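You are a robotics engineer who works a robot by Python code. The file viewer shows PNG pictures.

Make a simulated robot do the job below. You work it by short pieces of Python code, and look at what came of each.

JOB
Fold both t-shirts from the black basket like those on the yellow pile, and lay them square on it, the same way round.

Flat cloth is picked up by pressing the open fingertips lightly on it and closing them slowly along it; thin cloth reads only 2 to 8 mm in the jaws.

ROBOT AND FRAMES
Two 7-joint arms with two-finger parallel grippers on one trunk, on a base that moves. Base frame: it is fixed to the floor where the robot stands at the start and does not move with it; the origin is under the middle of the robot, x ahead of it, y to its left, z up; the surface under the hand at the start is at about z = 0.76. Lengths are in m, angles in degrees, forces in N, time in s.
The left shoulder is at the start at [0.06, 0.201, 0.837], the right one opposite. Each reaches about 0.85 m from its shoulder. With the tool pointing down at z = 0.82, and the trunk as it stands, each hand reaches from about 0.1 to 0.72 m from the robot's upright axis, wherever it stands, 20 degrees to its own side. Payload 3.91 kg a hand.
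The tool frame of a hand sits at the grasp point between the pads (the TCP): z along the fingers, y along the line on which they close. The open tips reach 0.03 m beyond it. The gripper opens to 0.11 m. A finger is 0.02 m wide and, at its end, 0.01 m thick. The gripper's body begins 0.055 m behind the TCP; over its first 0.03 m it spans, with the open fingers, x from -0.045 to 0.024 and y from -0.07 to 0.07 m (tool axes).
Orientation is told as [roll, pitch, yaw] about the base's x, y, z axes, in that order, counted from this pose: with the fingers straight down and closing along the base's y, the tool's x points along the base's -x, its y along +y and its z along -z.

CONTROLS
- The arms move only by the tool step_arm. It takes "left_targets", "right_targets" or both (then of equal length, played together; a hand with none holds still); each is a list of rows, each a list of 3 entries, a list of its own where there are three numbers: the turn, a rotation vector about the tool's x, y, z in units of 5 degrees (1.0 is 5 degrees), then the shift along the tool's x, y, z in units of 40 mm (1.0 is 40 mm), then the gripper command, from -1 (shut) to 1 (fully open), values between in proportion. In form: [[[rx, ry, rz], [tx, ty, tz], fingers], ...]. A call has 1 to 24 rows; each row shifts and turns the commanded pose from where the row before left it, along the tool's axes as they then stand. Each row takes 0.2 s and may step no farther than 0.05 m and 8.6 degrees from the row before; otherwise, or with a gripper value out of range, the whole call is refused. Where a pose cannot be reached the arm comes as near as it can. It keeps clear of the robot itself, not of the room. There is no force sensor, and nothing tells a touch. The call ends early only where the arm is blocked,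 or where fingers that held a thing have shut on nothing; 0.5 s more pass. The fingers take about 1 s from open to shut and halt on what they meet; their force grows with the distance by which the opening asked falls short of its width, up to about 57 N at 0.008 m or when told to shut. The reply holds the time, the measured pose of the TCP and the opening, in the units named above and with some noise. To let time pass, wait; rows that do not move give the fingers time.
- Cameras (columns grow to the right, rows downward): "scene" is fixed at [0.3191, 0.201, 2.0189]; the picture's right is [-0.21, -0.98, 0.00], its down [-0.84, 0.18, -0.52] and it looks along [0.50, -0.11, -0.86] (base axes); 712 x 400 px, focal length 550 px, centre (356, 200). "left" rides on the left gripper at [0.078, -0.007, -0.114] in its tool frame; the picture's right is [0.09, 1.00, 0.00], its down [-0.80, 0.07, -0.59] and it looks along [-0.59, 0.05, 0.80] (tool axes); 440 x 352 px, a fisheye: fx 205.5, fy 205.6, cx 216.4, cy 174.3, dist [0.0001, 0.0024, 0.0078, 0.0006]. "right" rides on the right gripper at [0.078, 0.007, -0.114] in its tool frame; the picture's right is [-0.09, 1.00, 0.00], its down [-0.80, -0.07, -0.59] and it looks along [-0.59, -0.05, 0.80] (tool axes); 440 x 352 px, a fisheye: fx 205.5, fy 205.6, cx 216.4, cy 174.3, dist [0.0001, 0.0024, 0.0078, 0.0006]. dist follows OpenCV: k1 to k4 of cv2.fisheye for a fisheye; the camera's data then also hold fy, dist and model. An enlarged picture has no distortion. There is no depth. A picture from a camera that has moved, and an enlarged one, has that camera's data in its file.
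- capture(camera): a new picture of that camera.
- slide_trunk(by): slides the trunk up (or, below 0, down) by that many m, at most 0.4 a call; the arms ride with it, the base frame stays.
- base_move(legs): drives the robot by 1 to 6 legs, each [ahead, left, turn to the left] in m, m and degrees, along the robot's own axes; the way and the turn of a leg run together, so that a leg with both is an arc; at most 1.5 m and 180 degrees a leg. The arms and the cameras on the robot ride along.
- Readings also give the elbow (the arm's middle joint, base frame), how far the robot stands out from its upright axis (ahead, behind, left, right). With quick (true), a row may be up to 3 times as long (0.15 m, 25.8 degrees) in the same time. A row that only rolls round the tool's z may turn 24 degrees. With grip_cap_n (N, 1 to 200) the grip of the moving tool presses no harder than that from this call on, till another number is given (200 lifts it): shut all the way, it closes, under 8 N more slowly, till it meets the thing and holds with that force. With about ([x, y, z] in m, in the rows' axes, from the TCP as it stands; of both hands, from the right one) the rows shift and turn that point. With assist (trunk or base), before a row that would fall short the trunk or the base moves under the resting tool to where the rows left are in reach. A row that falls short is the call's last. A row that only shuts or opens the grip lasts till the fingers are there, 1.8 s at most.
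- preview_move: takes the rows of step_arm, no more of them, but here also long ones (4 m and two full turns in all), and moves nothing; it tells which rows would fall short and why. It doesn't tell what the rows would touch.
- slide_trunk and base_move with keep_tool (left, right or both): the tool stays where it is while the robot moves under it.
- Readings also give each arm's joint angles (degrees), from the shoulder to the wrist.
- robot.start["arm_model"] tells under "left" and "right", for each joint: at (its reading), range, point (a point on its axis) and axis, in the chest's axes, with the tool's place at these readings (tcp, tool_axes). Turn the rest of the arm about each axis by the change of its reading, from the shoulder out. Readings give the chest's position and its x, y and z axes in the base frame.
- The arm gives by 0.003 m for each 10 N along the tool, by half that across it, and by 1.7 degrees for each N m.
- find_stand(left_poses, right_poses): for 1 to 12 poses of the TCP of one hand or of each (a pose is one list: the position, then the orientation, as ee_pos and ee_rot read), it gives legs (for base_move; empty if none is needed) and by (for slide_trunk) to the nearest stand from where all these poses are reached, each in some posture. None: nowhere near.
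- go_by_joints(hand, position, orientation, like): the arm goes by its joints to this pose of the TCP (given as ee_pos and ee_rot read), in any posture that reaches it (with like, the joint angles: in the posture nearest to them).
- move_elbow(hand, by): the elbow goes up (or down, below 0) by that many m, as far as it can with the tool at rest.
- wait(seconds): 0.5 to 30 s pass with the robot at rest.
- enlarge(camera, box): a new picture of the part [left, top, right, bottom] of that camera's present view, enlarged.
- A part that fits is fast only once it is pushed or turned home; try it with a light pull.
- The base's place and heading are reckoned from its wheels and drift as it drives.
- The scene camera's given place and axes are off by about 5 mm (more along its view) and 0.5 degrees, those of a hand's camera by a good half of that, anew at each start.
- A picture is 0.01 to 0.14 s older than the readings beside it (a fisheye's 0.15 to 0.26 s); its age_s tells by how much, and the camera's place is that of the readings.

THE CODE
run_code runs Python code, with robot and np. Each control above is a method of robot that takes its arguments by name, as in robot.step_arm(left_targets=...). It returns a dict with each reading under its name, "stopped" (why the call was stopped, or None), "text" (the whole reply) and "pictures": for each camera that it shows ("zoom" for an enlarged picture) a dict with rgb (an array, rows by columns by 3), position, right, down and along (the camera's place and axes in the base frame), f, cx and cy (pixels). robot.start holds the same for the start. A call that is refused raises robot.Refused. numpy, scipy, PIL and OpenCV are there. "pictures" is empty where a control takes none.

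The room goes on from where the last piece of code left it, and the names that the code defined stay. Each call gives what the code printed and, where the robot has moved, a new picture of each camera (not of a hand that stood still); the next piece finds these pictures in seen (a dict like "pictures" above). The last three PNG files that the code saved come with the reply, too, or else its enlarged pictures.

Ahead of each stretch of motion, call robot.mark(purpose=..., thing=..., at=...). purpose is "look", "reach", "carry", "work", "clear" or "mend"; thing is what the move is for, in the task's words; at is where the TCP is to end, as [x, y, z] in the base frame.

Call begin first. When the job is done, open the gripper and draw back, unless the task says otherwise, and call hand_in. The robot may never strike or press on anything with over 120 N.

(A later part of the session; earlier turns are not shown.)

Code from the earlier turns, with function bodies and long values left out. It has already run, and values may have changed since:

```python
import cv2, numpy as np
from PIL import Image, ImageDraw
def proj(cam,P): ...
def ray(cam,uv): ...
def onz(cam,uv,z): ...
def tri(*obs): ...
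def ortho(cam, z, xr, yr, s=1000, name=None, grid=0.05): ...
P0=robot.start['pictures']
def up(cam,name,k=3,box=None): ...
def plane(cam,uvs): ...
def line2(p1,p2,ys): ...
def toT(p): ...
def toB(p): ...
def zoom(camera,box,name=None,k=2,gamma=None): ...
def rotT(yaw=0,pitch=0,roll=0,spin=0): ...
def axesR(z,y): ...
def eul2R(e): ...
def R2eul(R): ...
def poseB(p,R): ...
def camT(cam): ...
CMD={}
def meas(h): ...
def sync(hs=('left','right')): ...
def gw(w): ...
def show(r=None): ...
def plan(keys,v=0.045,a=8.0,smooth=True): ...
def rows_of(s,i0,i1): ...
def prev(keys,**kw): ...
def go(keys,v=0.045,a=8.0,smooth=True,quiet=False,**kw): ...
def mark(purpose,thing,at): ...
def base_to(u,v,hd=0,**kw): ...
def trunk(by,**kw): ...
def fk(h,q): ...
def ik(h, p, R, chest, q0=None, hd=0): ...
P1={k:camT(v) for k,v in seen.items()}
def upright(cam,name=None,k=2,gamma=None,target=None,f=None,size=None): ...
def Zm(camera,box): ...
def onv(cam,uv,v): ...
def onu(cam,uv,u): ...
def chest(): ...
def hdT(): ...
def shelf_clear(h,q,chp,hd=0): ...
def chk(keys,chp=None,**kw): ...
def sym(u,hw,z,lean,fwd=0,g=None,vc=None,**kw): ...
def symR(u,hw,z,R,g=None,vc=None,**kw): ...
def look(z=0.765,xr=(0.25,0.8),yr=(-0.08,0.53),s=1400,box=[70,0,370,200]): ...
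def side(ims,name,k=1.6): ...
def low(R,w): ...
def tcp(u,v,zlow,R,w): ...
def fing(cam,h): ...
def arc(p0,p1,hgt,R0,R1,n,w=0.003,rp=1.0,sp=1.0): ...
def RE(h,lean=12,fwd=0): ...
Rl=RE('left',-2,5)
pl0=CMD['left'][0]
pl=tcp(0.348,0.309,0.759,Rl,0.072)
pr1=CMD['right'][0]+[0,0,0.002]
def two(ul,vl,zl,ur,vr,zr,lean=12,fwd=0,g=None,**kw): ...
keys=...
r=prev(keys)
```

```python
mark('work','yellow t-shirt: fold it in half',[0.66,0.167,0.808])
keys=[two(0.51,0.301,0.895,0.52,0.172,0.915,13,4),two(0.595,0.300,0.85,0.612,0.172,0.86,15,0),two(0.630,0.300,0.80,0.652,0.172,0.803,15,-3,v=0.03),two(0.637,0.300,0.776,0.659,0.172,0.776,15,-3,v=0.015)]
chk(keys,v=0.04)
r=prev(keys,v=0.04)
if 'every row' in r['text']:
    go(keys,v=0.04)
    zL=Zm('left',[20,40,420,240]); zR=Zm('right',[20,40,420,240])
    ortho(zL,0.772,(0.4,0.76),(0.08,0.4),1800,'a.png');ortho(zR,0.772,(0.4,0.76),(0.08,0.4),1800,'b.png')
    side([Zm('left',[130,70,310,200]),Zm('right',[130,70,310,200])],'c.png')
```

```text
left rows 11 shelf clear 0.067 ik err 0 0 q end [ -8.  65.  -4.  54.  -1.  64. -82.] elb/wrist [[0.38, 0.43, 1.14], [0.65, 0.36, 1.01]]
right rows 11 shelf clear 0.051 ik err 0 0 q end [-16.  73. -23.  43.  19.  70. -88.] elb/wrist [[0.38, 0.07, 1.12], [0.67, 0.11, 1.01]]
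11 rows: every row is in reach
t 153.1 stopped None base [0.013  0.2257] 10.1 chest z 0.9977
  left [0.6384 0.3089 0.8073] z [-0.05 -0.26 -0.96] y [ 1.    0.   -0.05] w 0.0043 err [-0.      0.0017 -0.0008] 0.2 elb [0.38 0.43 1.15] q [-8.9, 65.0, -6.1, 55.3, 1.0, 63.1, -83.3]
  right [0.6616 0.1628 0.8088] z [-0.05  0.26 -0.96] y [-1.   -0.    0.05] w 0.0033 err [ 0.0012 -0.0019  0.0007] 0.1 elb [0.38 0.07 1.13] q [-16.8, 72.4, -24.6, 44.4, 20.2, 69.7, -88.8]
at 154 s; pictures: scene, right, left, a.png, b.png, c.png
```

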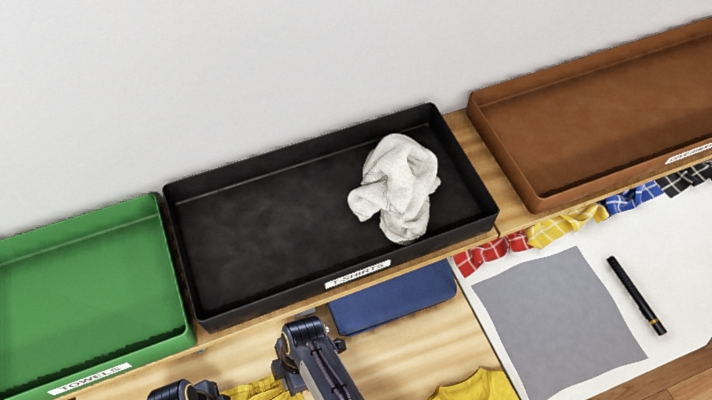

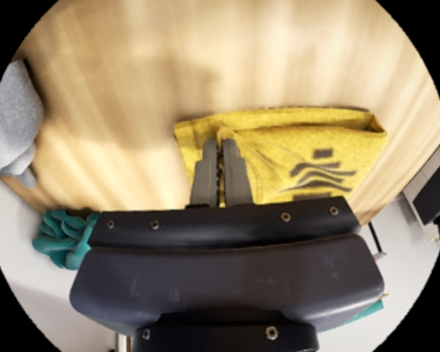

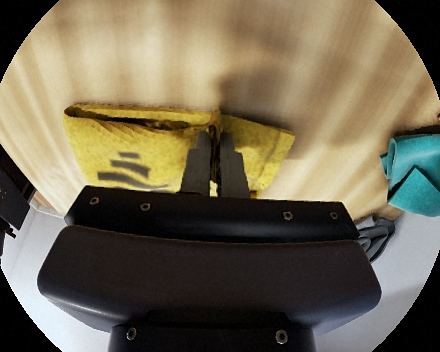

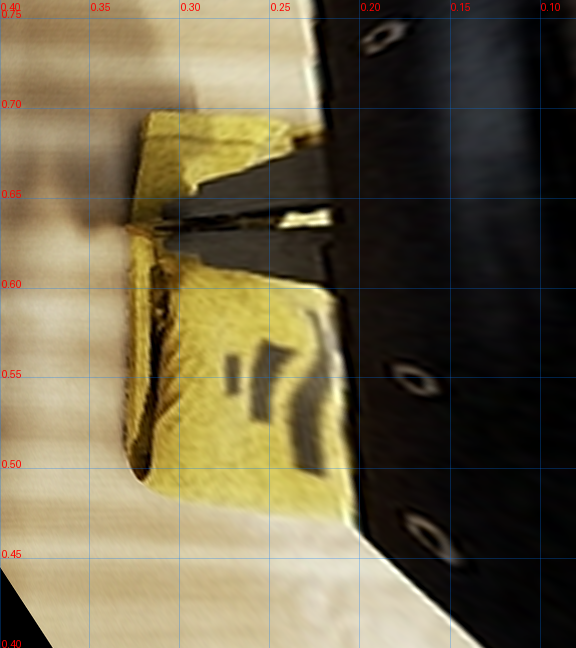

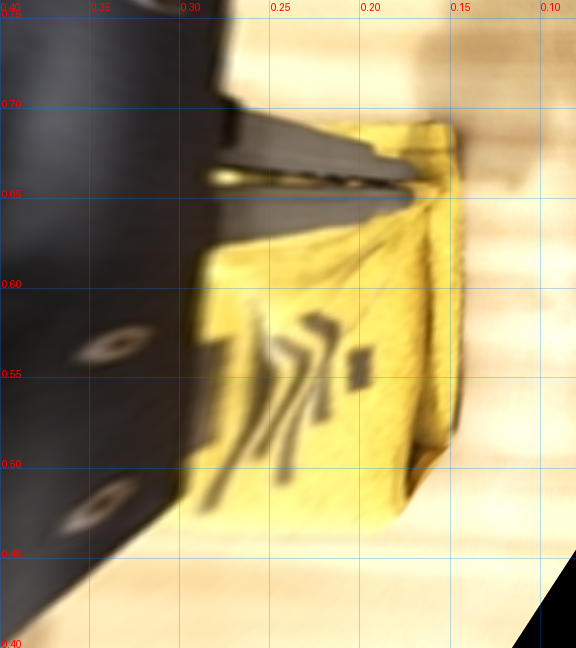

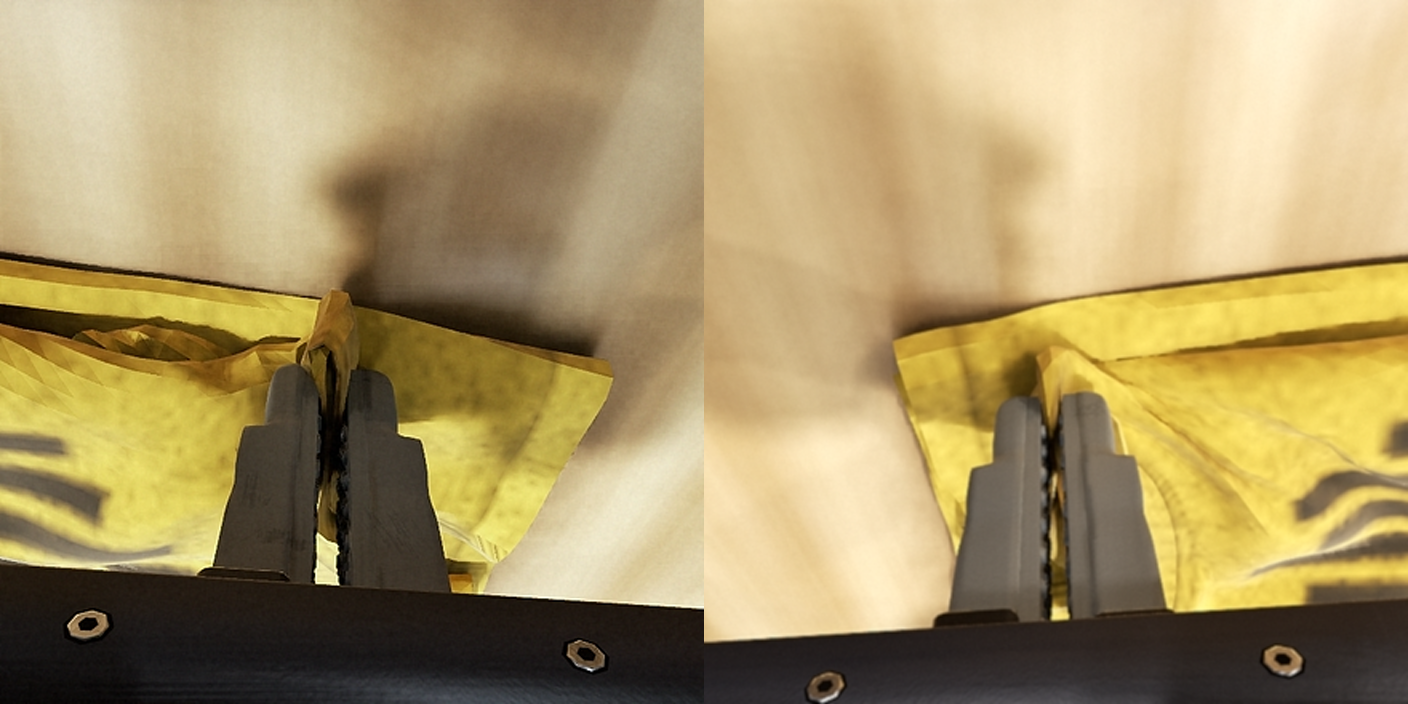

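```python
mark('clear','yellow t-shirt',[0.52,0.15,0.95])
keys=[two(0.640,0.302,0.777,0.661,0.168,0.777,15,4,n=1),
      two(0.648,0.302,0.778,0.669,0.168,0.778,15,8,gw(0.02),n=2),
      two(0.664,0.302,0.778,0.682,0.168,0.778,15,13,None,n=3),
      two(0.695,0.302,0.780,0.708,0.168,0.780,15,20,None,n=3),
      two(0.695,0.305,0.82,0.705,0.165,0.82,15,28,None,n=2),
      two(0.60,0.315,0.87,0.60,0.155,0.87,15,22,gw(0.04)),
      two(0.52,0.32,0.92,0.52,0.15,0.92,14,5,gw(0.06))]
chk(keys,v=0.04)
go(keys,v=0.04)
zL=Zm('left',[100,0,340,200]); zR=Zm('right',[100,0,340,200])
ortho(zL,0.778,(0.42,0.76),(0.08,0.4),2000,'a.png');ortho(zR,0.778,(0.42,0.76),(0.08,0.4),2000,'b.png')
zs1=Zm('scene',[170,320,390,400]); ortho(zs1,0.775,(0.55,0.82),(0.0,0.45),2000,'c.png')
```

```text
left rows 17 shelf clear 0.078 ik err 0 0 q end [-19.  31.  -9.  92.  -3.  55. -78.] elb/wrist [[0.24, 0.47, 1.29], [0.5, 0.38, 1.15]]
right rows 17 shelf clear 0.071 ik err 0 0 q end [-37.  35. -31.  91.  13.  55. -87.] elb/wrist [[0.23, 0.04, 1.3], [0.5, 0.09, 1.15]]
t 158.2 stopped None base [0.013  0.2257] 10.1 chest z 0.9966
  left [0.5178 0.3277 0.9508] z [ 0.08 -0.24 -0.97] y [1.   0.   0.08] w 0.06 err [ 0.0002  0.0009 -0.0015] 0.3 elb [0.24 0.47 1.29] q [-20.4, 30.8, -10.3, 91.3, -2.1, 55.0, -78.6]
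  right [0.5192 0.1419 0.9522] z [ 0.09  0.24 -0.97] y [-1.    0.   -0.09] w 0.0603 err [ 0.0016 -0.0013 -0.0001] 0.2 elb [0.23 0.04 1.3 ] q [-38.5, 35.6, -33.6, 90.5, 14.6, 55.6, -88.4]
at 158 s; pictures: scene, right, left, a.png, b.png, c.png
```

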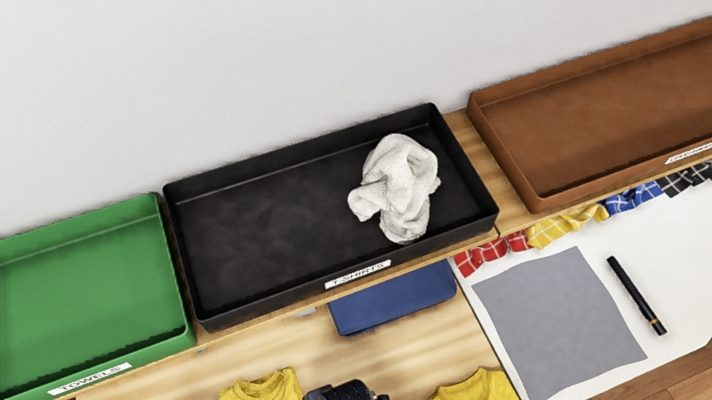

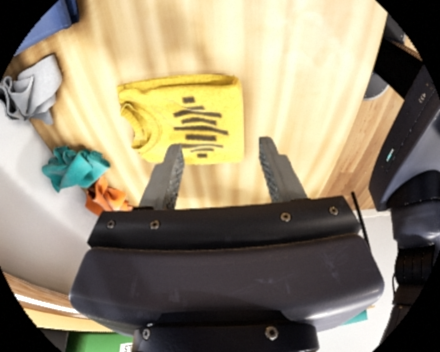

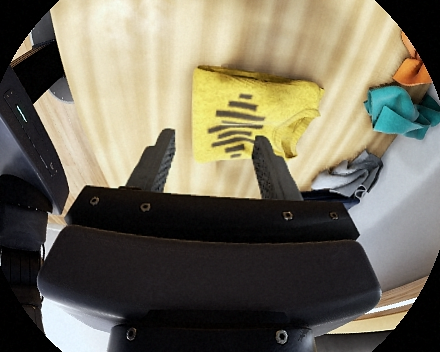

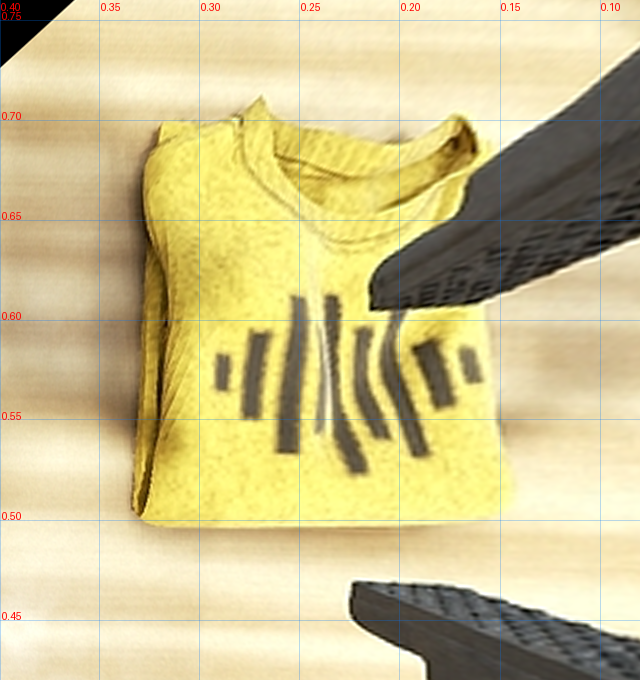

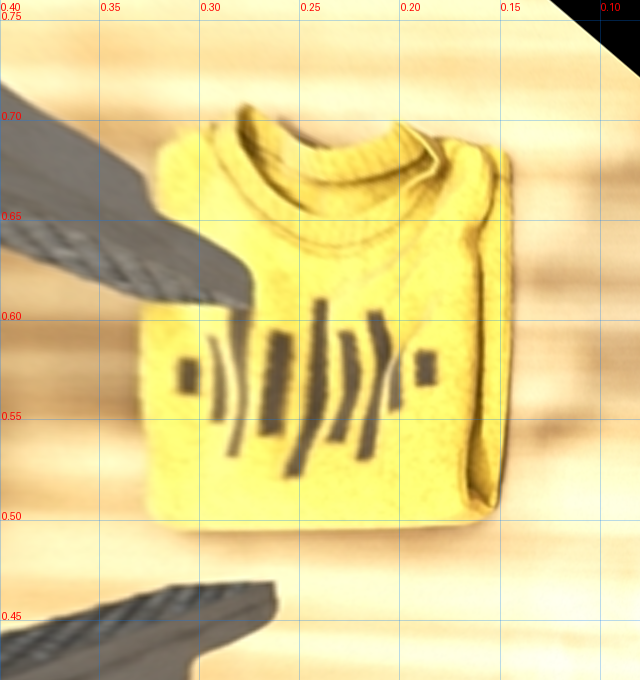

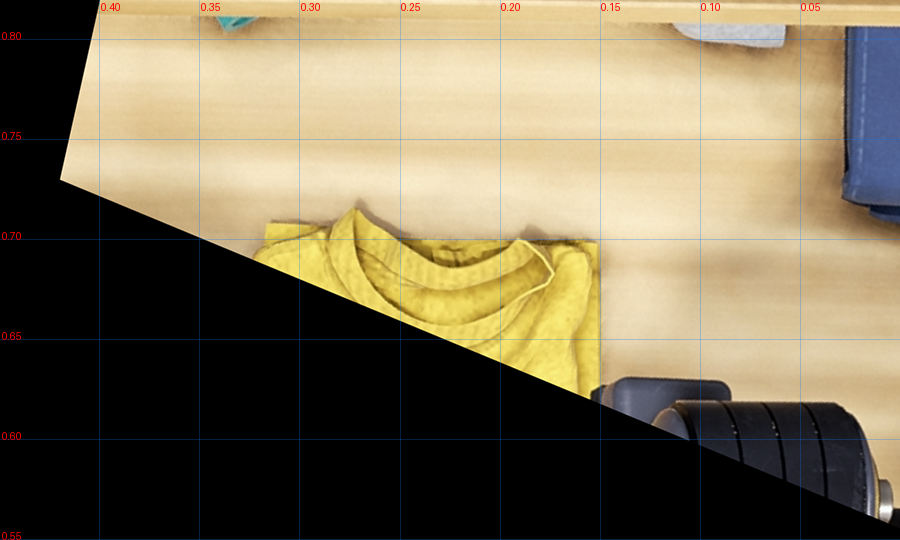

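```python
def o2(z,xr,yr,s,px): return np.array([xr[1]-px[1]/s,yr[1]-px[0]/s,z])
def tri2(zL,zR,z,xr,yr,s,a,b): return tri((zL,proj(zL,o2(z,xr,yr,s,a))),(zR,proj(zR,o2(z,xr,yr,s,b))))
for a,b in[((222,372),(187,376)),((470,365),(426,368)),((357,470),(295,475)),((261,98),(247,105))]: print(tri2(zL,zR,0.778,(0.42,0.76),(0.08,0.4),2000,a,b))
Rl=RE('left',9,12); Rr=RE('right',9,12)
pl=tcp(0.505,0.304,0.7595,Rl,0.048); pr=tcp(0.505,0.180,0.7595,Rr,0.048)
mark('reach','folded yellow t-shirt',pr)
keys=[dict(left=(pl+[0,0.003,0.05],Rl,gw(0.048)),right=(pr+[0,-0.003,0.05],Rr,gw(0.048))),dict(left=(pl+[0,0,0.008],Rl,None),right=(pr+[0,0,0.008],Rr,None),v=0.02),dict(left=(pl,Rl,None),right=(pr,Rr,None),n=2)]
r=prev(keys)
if 'every row' in r['text']:
    go(keys)
    side([Zm('left',[130,70,310,200]),Zm('right',[130,70,310,200])],'a.png')
```

```text
(array([0.57  , 0.2952, 0.7893]), [0.0009161106148206744, 0.000916110614820799])
(array([0.5729, 0.1792, 0.792 ]), [0.0006689676004373457, 0.0006689676004376172])
(array([0.5222, 0.2369, 0.7973]), [0.001130288447070319, 0.0011302884470702334])
(array([0.7055, 0.2729, 0.7828]), [0.001354763941571492, 0.0013547639415715915])
8 rows: every row is in reach
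t 160.1 stopped None base [0.013  0.2257] 10.1 chest z 0.9968
  left [0.4991 0.31   0.7975] z [ 0.2  -0.16 -0.97] y [ 0.98 -0.    0.21] w 0.0479 err [-0.0002  0.0016  0.0008] 0.3 elb [0.3  0.42 1.25] q [-21.8, 45.1, -13.5, 106.1, -9.3, 20.6, -71.8]
  right [0.5    0.1747 0.7975] z [ 0.2   0.16 -0.97] y [-0.98 -0.   -0.21] w 0.0483 err [ 0.0008 -0.0009  0.0008] 0.2 elb [0.28 0.1  1.25] q [-36.8, 50.7, -27.3, 103.9, 18.1, 21.8, -89.4]
at 160 s; pictures: scene, right, left, a.png
```

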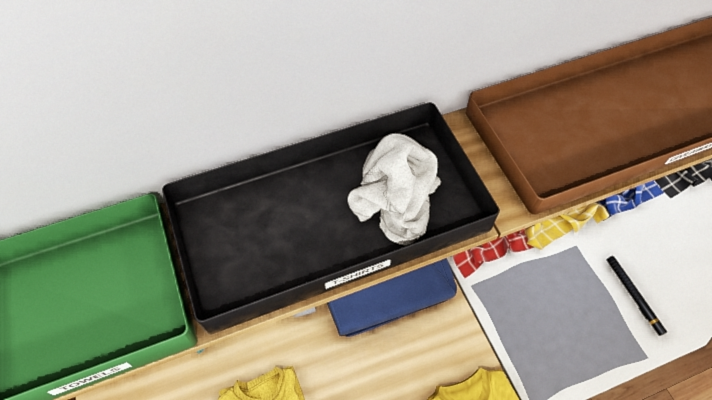

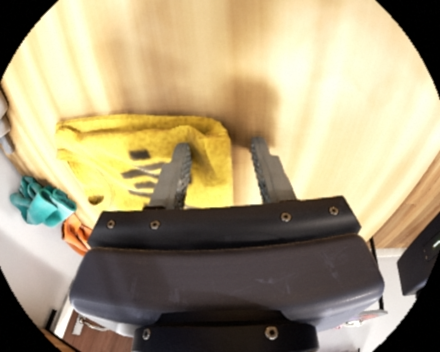

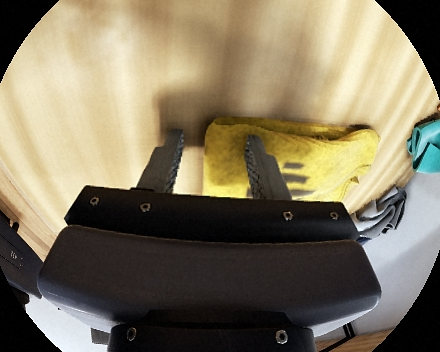

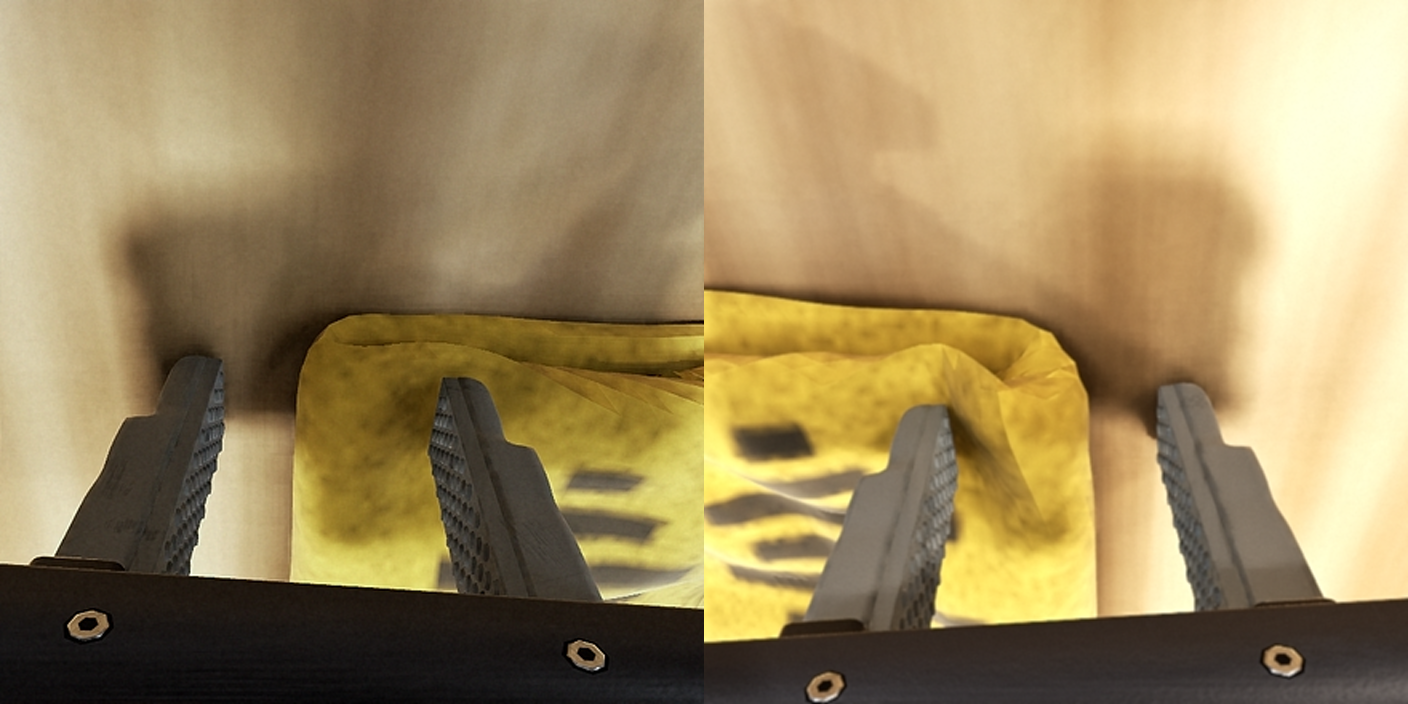

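```python
go([dict(left=(pl+[0,0,0],Rl,gw(0.042)),right=(pr+[0,0,0],Rr,gw(0.042)),n=1),dict(left=(pl+[0.008,0,-0.003],None,-1),right=(pr+[0.008,0,-0.003],None,-1),n=6),dict(left=(None,None,-1),right=(None,None,-1),n=2)],smooth=False)
side([Zm('left',[130,70,310,200]),Zm('right',[130,70,310,200])],'a.png')
```

```text
t 162.8 stopped None base [0.0129 0.2257] 10.1 chest z 0.9967
  left [0.5067 0.3094 0.7952] z [ 0.21 -0.16 -0.97] y [ 0.98 -0.    0.21] w 0.0084 err [-0.0006  0.001   0.0015] 0.3 elb [0.3  0.42 1.25] q [-21.4, 46.1, -13.4, 104.5, -9.3, 20.8, -71.9]
  right [0.5085 0.1759 0.7978] z [ 0.21  0.16 -0.97] y [-0.98 -0.   -0.21] w 0.0079 err [0.0012 0.0003 0.0041] 0.3 elb [0.29 0.1  1.25] q [-36.1, 51.4, -27.1, 102.1, 17.9, 22.6, -89.4]
at 163 s; pictures: scene, right, left, a.png
```

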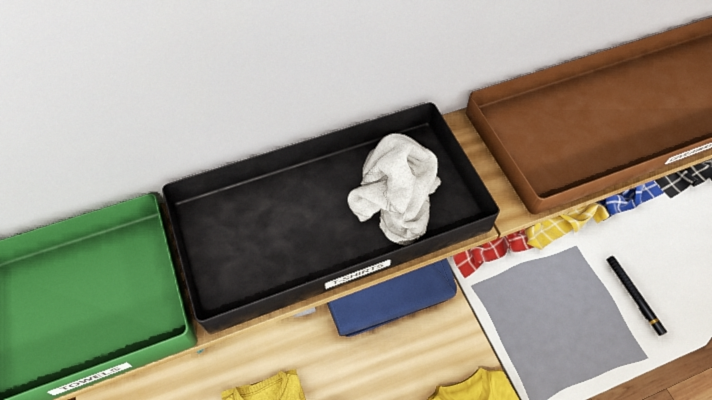

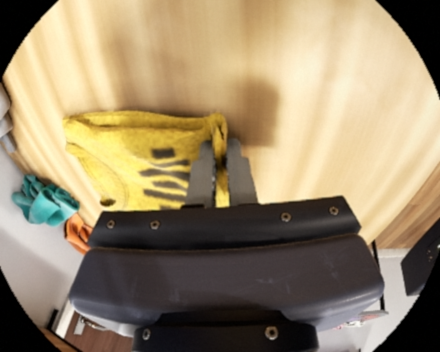

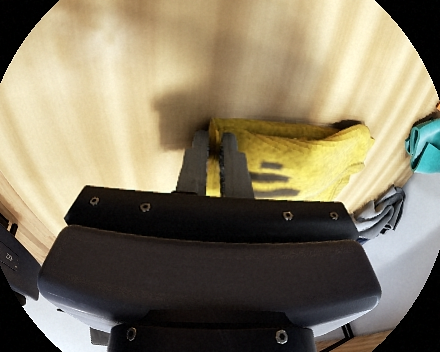

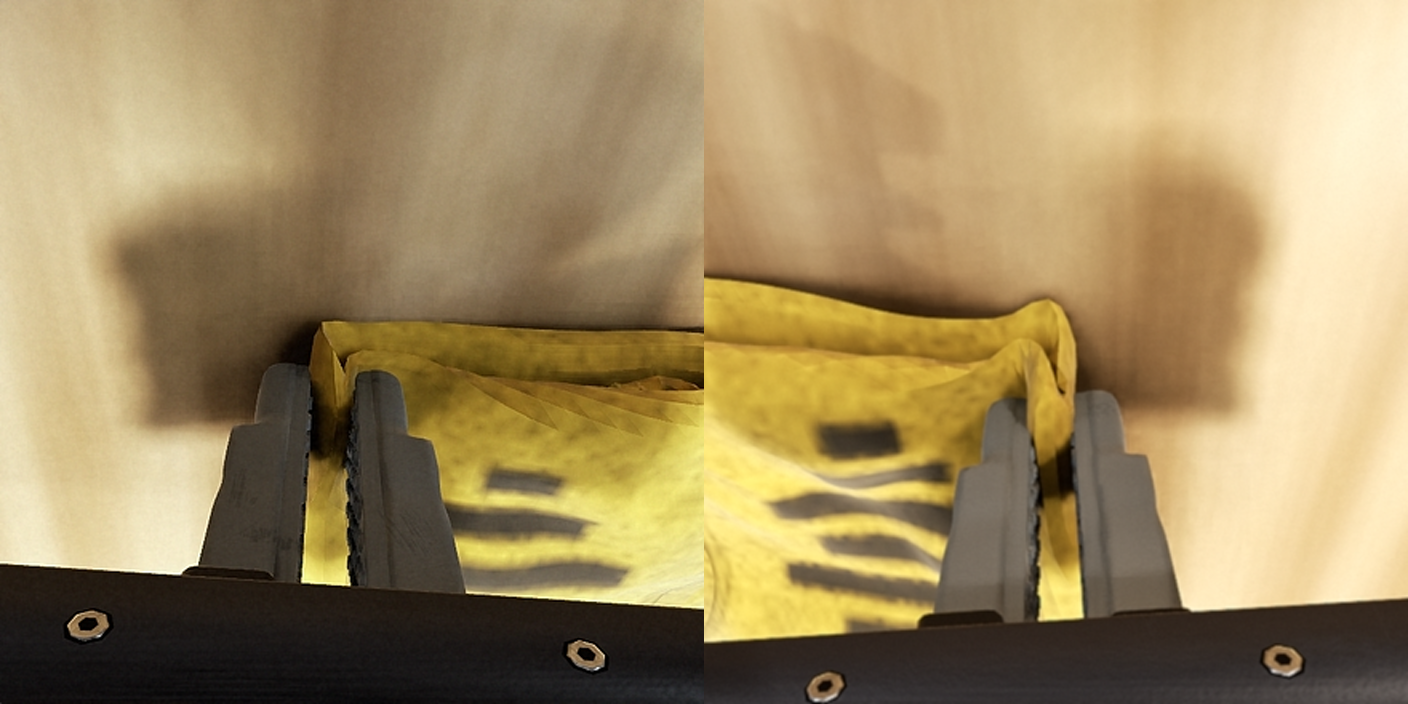

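```python
mark('carry','folded yellow t-shirt',[0.31,-0.25,0.84])
keys=[two(0.515,0.305,0.80,0.515,0.179,0.80,9,12,v=0.02),two(0.55,0.306,0.93,0.55,0.178,0.93,10,12,v=0.035),two(0.56,0.306,1.015,0.56,0.178,1.015,10,12,v=0.035)]
chk(keys)
go(keys)
side([Zm('left',[130,20,310,200]),Zm('right',[130,20,310,200])],'a.png')
```

```text
left rows 9 shelf clear 0.14 ik err 0 0 q end [-27.  30. -12.  77.  -8.  66. -73.] elb/wrist [[0.22, 0.45, 1.3], [0.51, 0.35, 1.25]]
right rows 9 shelf clear 0.137 ik err 0 0 q end [-46.  37. -37.  74.  10.  66. -80.] elb/wrist [[0.21, 0.07, 1.3], [0.51, 0.14, 1.25]]
t 165.4 stopped None base [0.013  0.2257] 10.1 chest z 0.9971
  left [0.5545 0.3117 1.0465] z [ 0.2  -0.17 -0.96] y [ 0.98 -0.    0.21] w 0.0051 err [ 0.0002  0.0009 -0.0013] 0.1 elb [0.22 0.45 1.3 ] q [-28.4, 29.8, -12.9, 77.2, -7.2, 65.3, -73.0]
  right [0.5556 0.1724 1.0474] z [ 0.21  0.17 -0.96] y [-0.98 -0.   -0.21] w 0.0075 err [ 0.0013 -0.0007 -0.0004] 0.1 elb [0.21 0.07 1.3 ] q [-46.2, 36.4, -37.2, 75.0, 9.1, 65.7, -79.8]
at 165 s; pictures: scene, right, left, a.png
```

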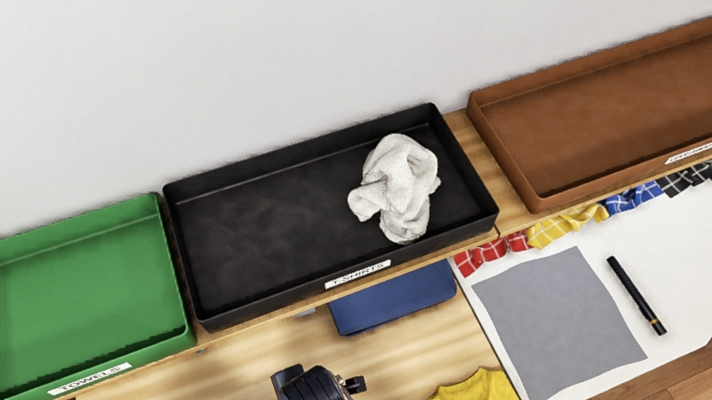

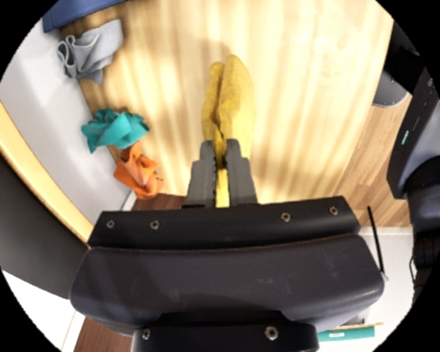

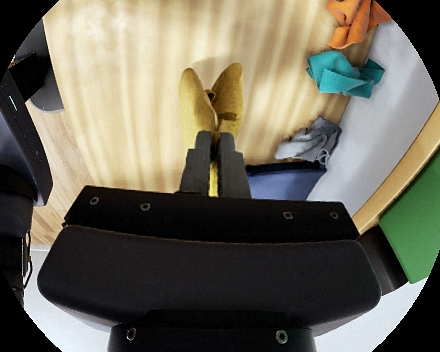

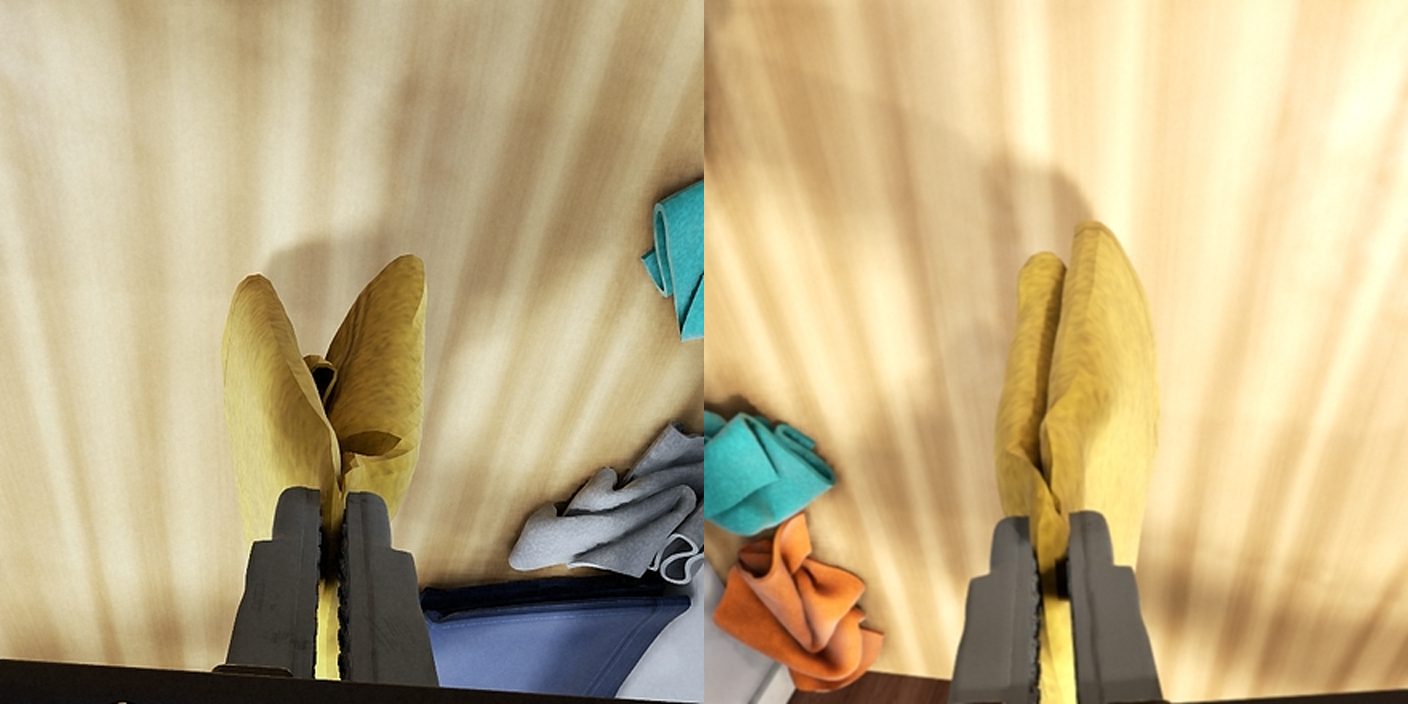

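```python
base_to(-0.04,-0.07)
go([two(0.52,-0.118,1.015,0.52,-0.246,1.015,10,12)],v=0.035)
zL=Zm('left',[60,0,380,200]); zR=Zm('right',[60,0,380,200])
ortho(zL,0.80,(0.26,0.62),(-0.34,-0.02),2000,'a.png',0.02);ortho(zR,0.80,(0.26,0.62),(-0.34,-0.02),2000,'b.png',0.02)
```

```text
None
t 171.7 stopped None base [-0.0403 -0.0708] 10.3 chest z 0.9968
  left [ 0.5142 -0.1132  1.0475] z [ 0.21 -0.17 -0.96] y [0.98 0.   0.21] w 0.0051 err [-0.0001 -0.0001 -0.0003] 0.2 elb [0.2  0.08 1.28] q [-37.4, 42.9, -10.5, 63.4, -7.9, 68.9, -60.7]
  right [ 0.5142 -0.251   1.0477] z [ 0.21  0.17 -0.96] y [-0.98 -0.   -0.21] w 0.0075 err [-0.0001 -0.0002 -0.0001] 0.1 elb [ 0.16 -0.29  1.3 ] q [-33.9, 30.3, -38.4, 75.8, 9.0, 67.6, -94.3]
at 172 s; pictures: scene, right, left, a.png, b.png
```

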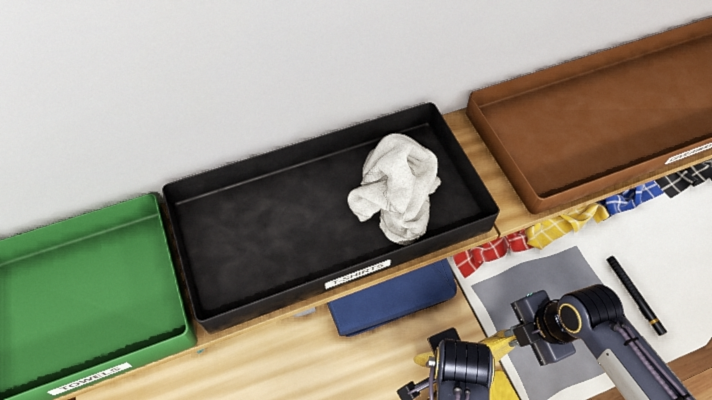

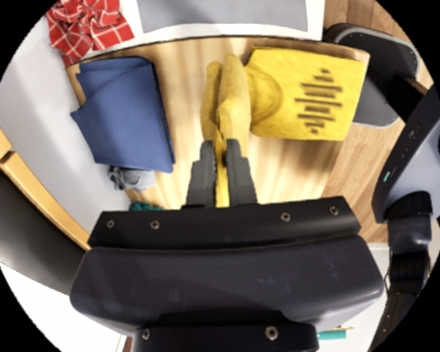

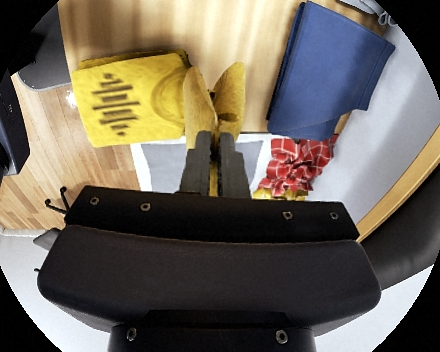

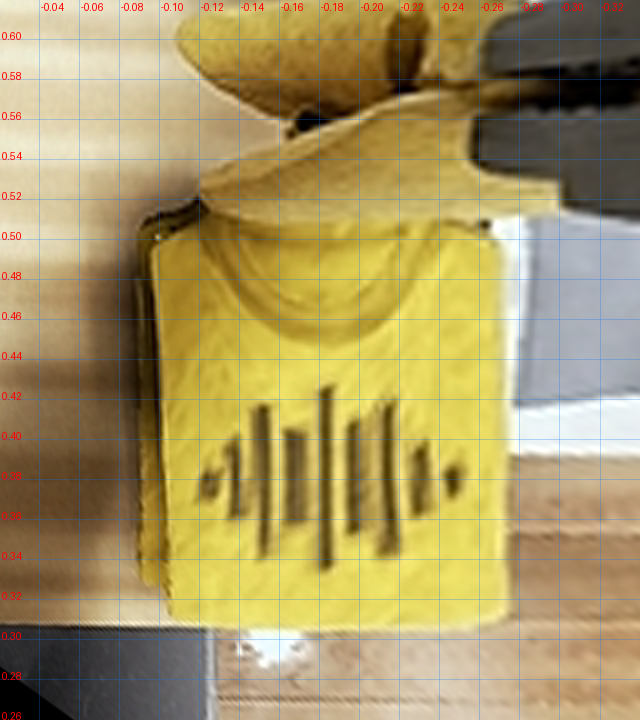

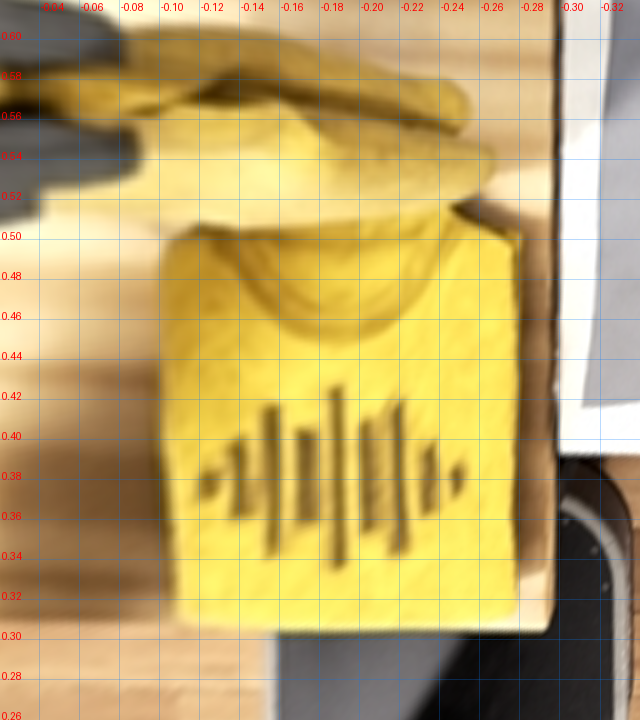

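```python
vl,vr=-0.1215,-0.2495
keys=[two(0.528,vl,0.985,0.528,vr,0.985,10,12,n=1),two(0.512,vl,0.963,0.512,vr,0.963,10,14,v=0.02),two(0.44,vl,0.905,0.44,vr,0.905,11,20,v=0.028),two(0.375,vl,0.845,0.375,vr,0.845,12,24,v=0.028),two(0.340,vl,0.808,0.340,vr,0.808,12,26,v=0.018)]
chk(keys)
mark('carry','folded yellow t-shirt',keys[-1]['right'][0])
r=prev(keys)
if 'every row' in r['text']:
    go(keys)
    zL=Zm('left',[100,30,440,240]); zR=Zm('right',[0,30,340,240])
    ortho(zL,0.81,(0.26,0.6),(-0.32,-0.04),2000,'a.png',0.02);ortho(zR,0.81,(0.26,0.6),(-0.32,-0.04),2000,'b.png',0.02)
    zs1=Zm('scene',[410,335,530,400]); up(zs1,'c.png',1.2)
```

```text
left rows 14 shelf clear 0.178 ik err 0 0 q end [-70.  46. -33. 126. -17.   0. -32.] elb/wrist [[0.11, -0.01, 1.3], [0.24, -0.07, 1.02]]
right rows 14 shelf clear 0.177 ik err 0 0 q end [  -8.   19.  -13.  141.   11.   -5. -111.] elb/wrist [[0.13, -0.37, 1.3], [0.24, -0.3, 1.02]]
14 rows: every row is in reach
t 175.1 stopped None base [-0.0403 -0.0709] 10.3 chest z 0.9974
  left [ 0.3279 -0.1158  0.841 ] z [ 0.43 -0.21 -0.88] y [ 0.9  -0.    0.44] w 0.0052 err [-0.0001 -0.0001  0.0002] 0.2 elb [ 0.11 -0.01  1.3 ] q [-69.6, 46.1, -32.6, 125.8, -18.1, 0.0, -31.0]
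  right [ 0.3285 -0.2555  0.8415] z [ 0.43  0.21 -0.88] y [-0.9  -0.   -0.44] w 0.0077 err [ 0.0006 -0.0002  0.0007] 0.2 elb [ 0.13 -0.37  1.3 ] q [-7.9, 18.4, -12.3, 140.5, 13.8, -4.7, -114.2]
at 175 s; pictures: scene, right, left, a.png, b.png, c.png
```

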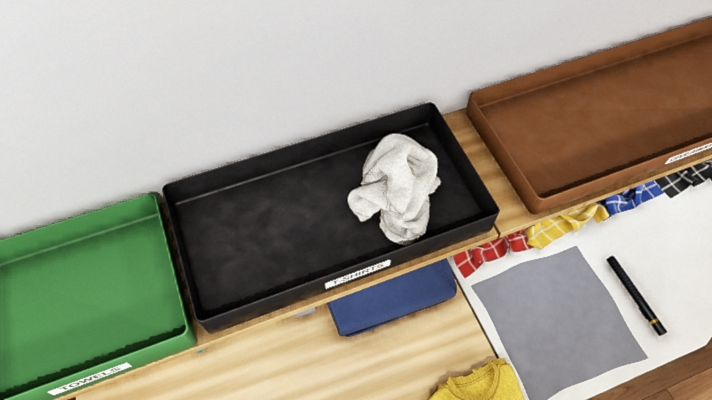

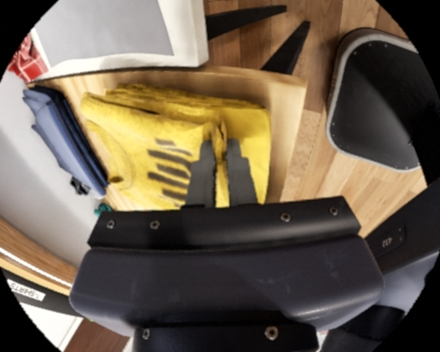

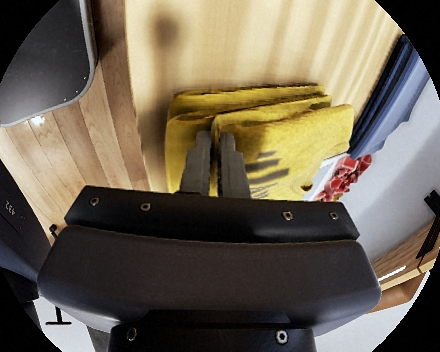

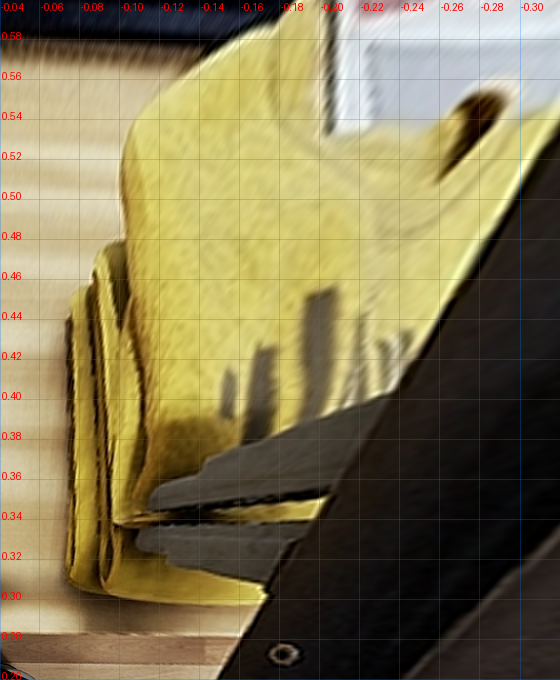

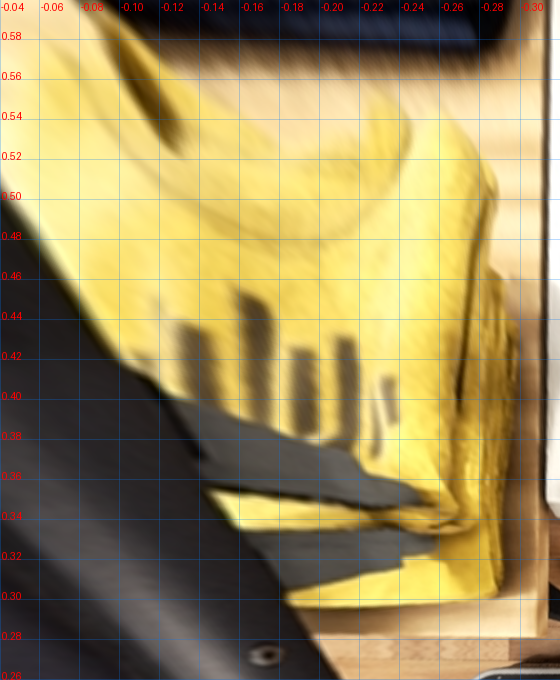

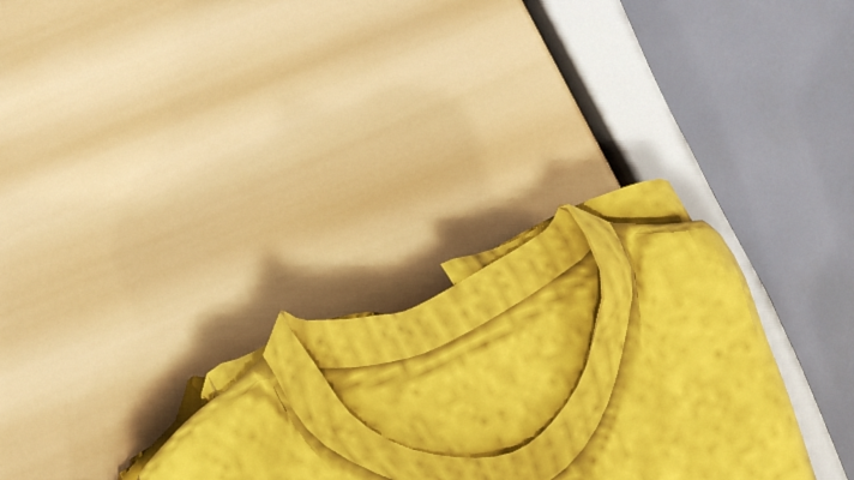

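```python
i1=ortho(camT(P0['scene']),0.80,(0.46,0.58),(-0.30,-0.06),3000,None,0.02); i2=ortho(zs1,0.82,(0.46,0.58),(-0.30,-0.06),3000,None,0.02)
i0=ortho(P1['scene'],0.80,(0.46,0.58),(-0.30,-0.06),3000,None,0.02)
Image.fromarray(np.concatenate([np.array(i0),np.array(i2)],0)).save('a.png')
side([Zm('left',[150,70,370,200]),Zm('right',[70,70,290,200])],'b.png')
```

```text
at 179 s; pictures: a.png, b.png
```

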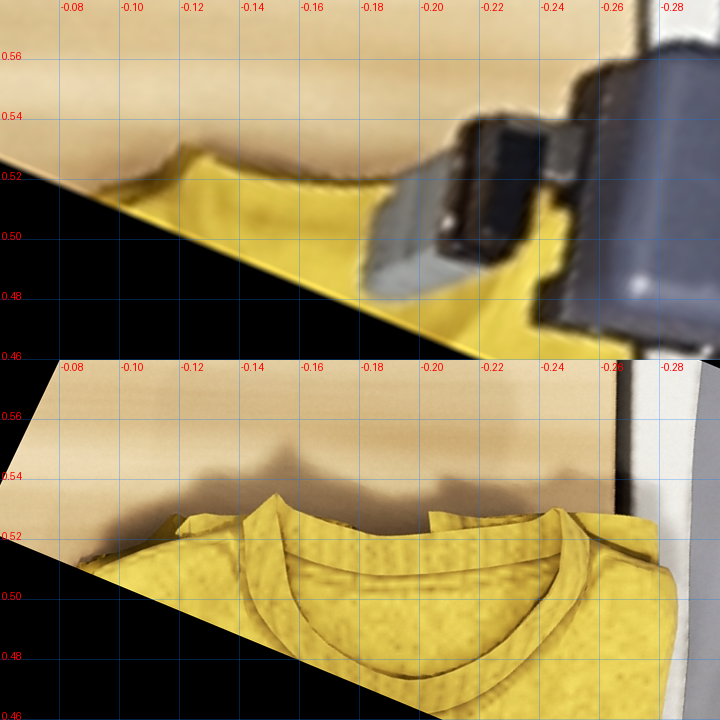

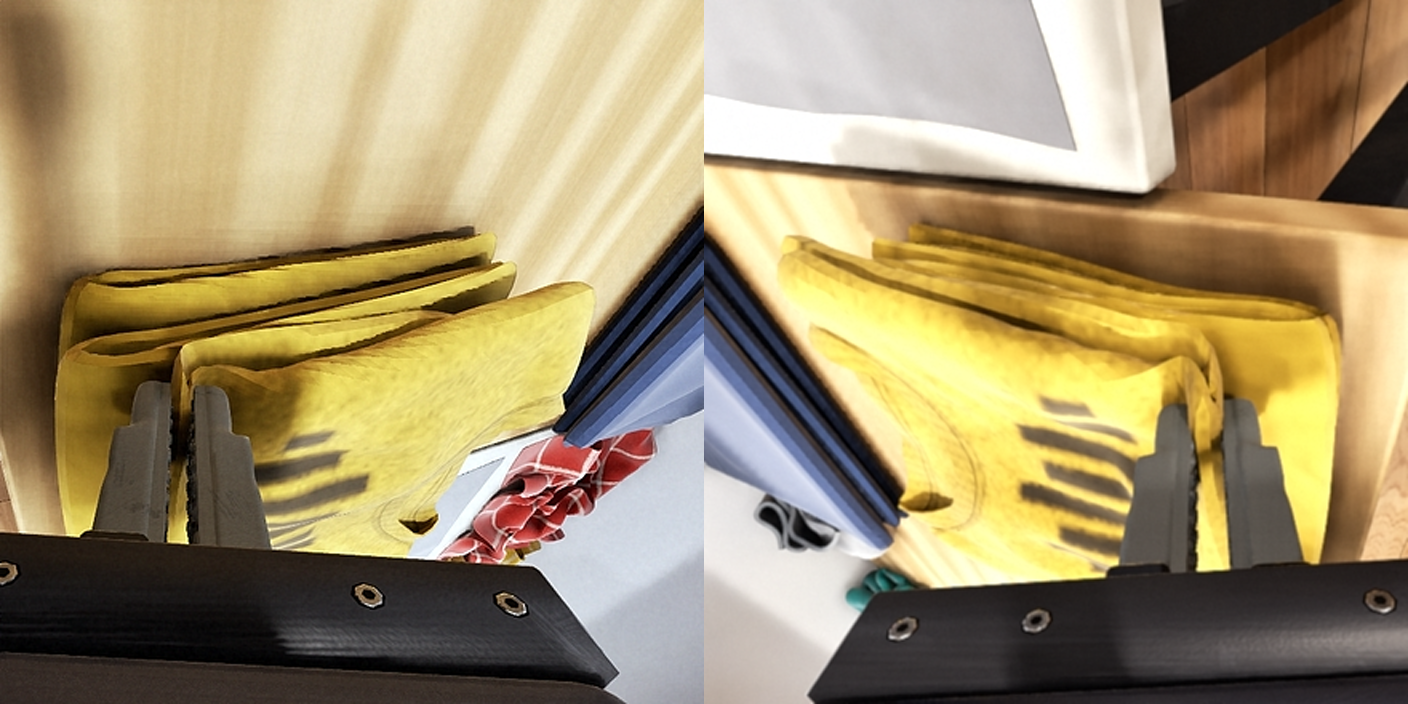

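```python
vl,vr=-0.1185,-0.2465
mark('clear','folded yellow t-shirt',[0.40,-0.29,1.0])
keys=[two(0.332,vl,0.807,0.332,vr,0.807,12,26,n=2),
      two(0.326,vl,0.813,0.326,vr,0.813,12,25,gw(0.026),n=3),
      two(0.312,vl,0.816,0.312,vr,0.816,13,22,None,n=2),
      two(0.290,vl,0.822,0.290,vr,0.822,14,16,None,n=2),
      two(0.285,vl+0.005,0.87,0.285,vr-0.005,0.87,15,12,None,n=2),
      two(0.40,vl+0.04,0.98,0.40,vr-0.04,0.98,15,5,gw(0.07))]
r=prev(keys)
if 'every row' in r['text']:
    go(keys)
    zL=Zm('left',[100,0,340,200]); zR=Zm('right',[100,0,340,200])
    ortho(zL,0.815,(0.26,0.58),(-0.32,-0.04),2200,'a.png',0.02);ortho(zR,0.815,(0.26,0.58),(-0.32,-0.04),2200,'b.png',0.02)
```

```text
15 rows: every row is in reach
t 182.9 stopped None base [-0.0403 -0.0709] 10.3 chest z 0.997
  left [ 0.3989 -0.0711  1.0114] z [ 0.08 -0.26 -0.96] y [1.   0.   0.09] w 0.0696 err [ 0.0013  0.0002 -0.001 ] 0.1 elb [0.14 0.15 1.31] q [-35.5, 25.6, -7.1, 94.5, -4.3, 58.3, -60.1]
  right [ 0.3973 -0.2937  1.0124] z [ 0.09  0.26 -0.96] y [-1.   -0.   -0.09] w 0.0695 err [-0.0004  0.0001  0.    ] 0.1 elb [ 0.09 -0.33  1.32] q [-41.4, 15.2, -48.7, 99.1, 7.6, 65.3, -100.1]
at 183 s; pictures: scene, right, left, a.png, b.png
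```

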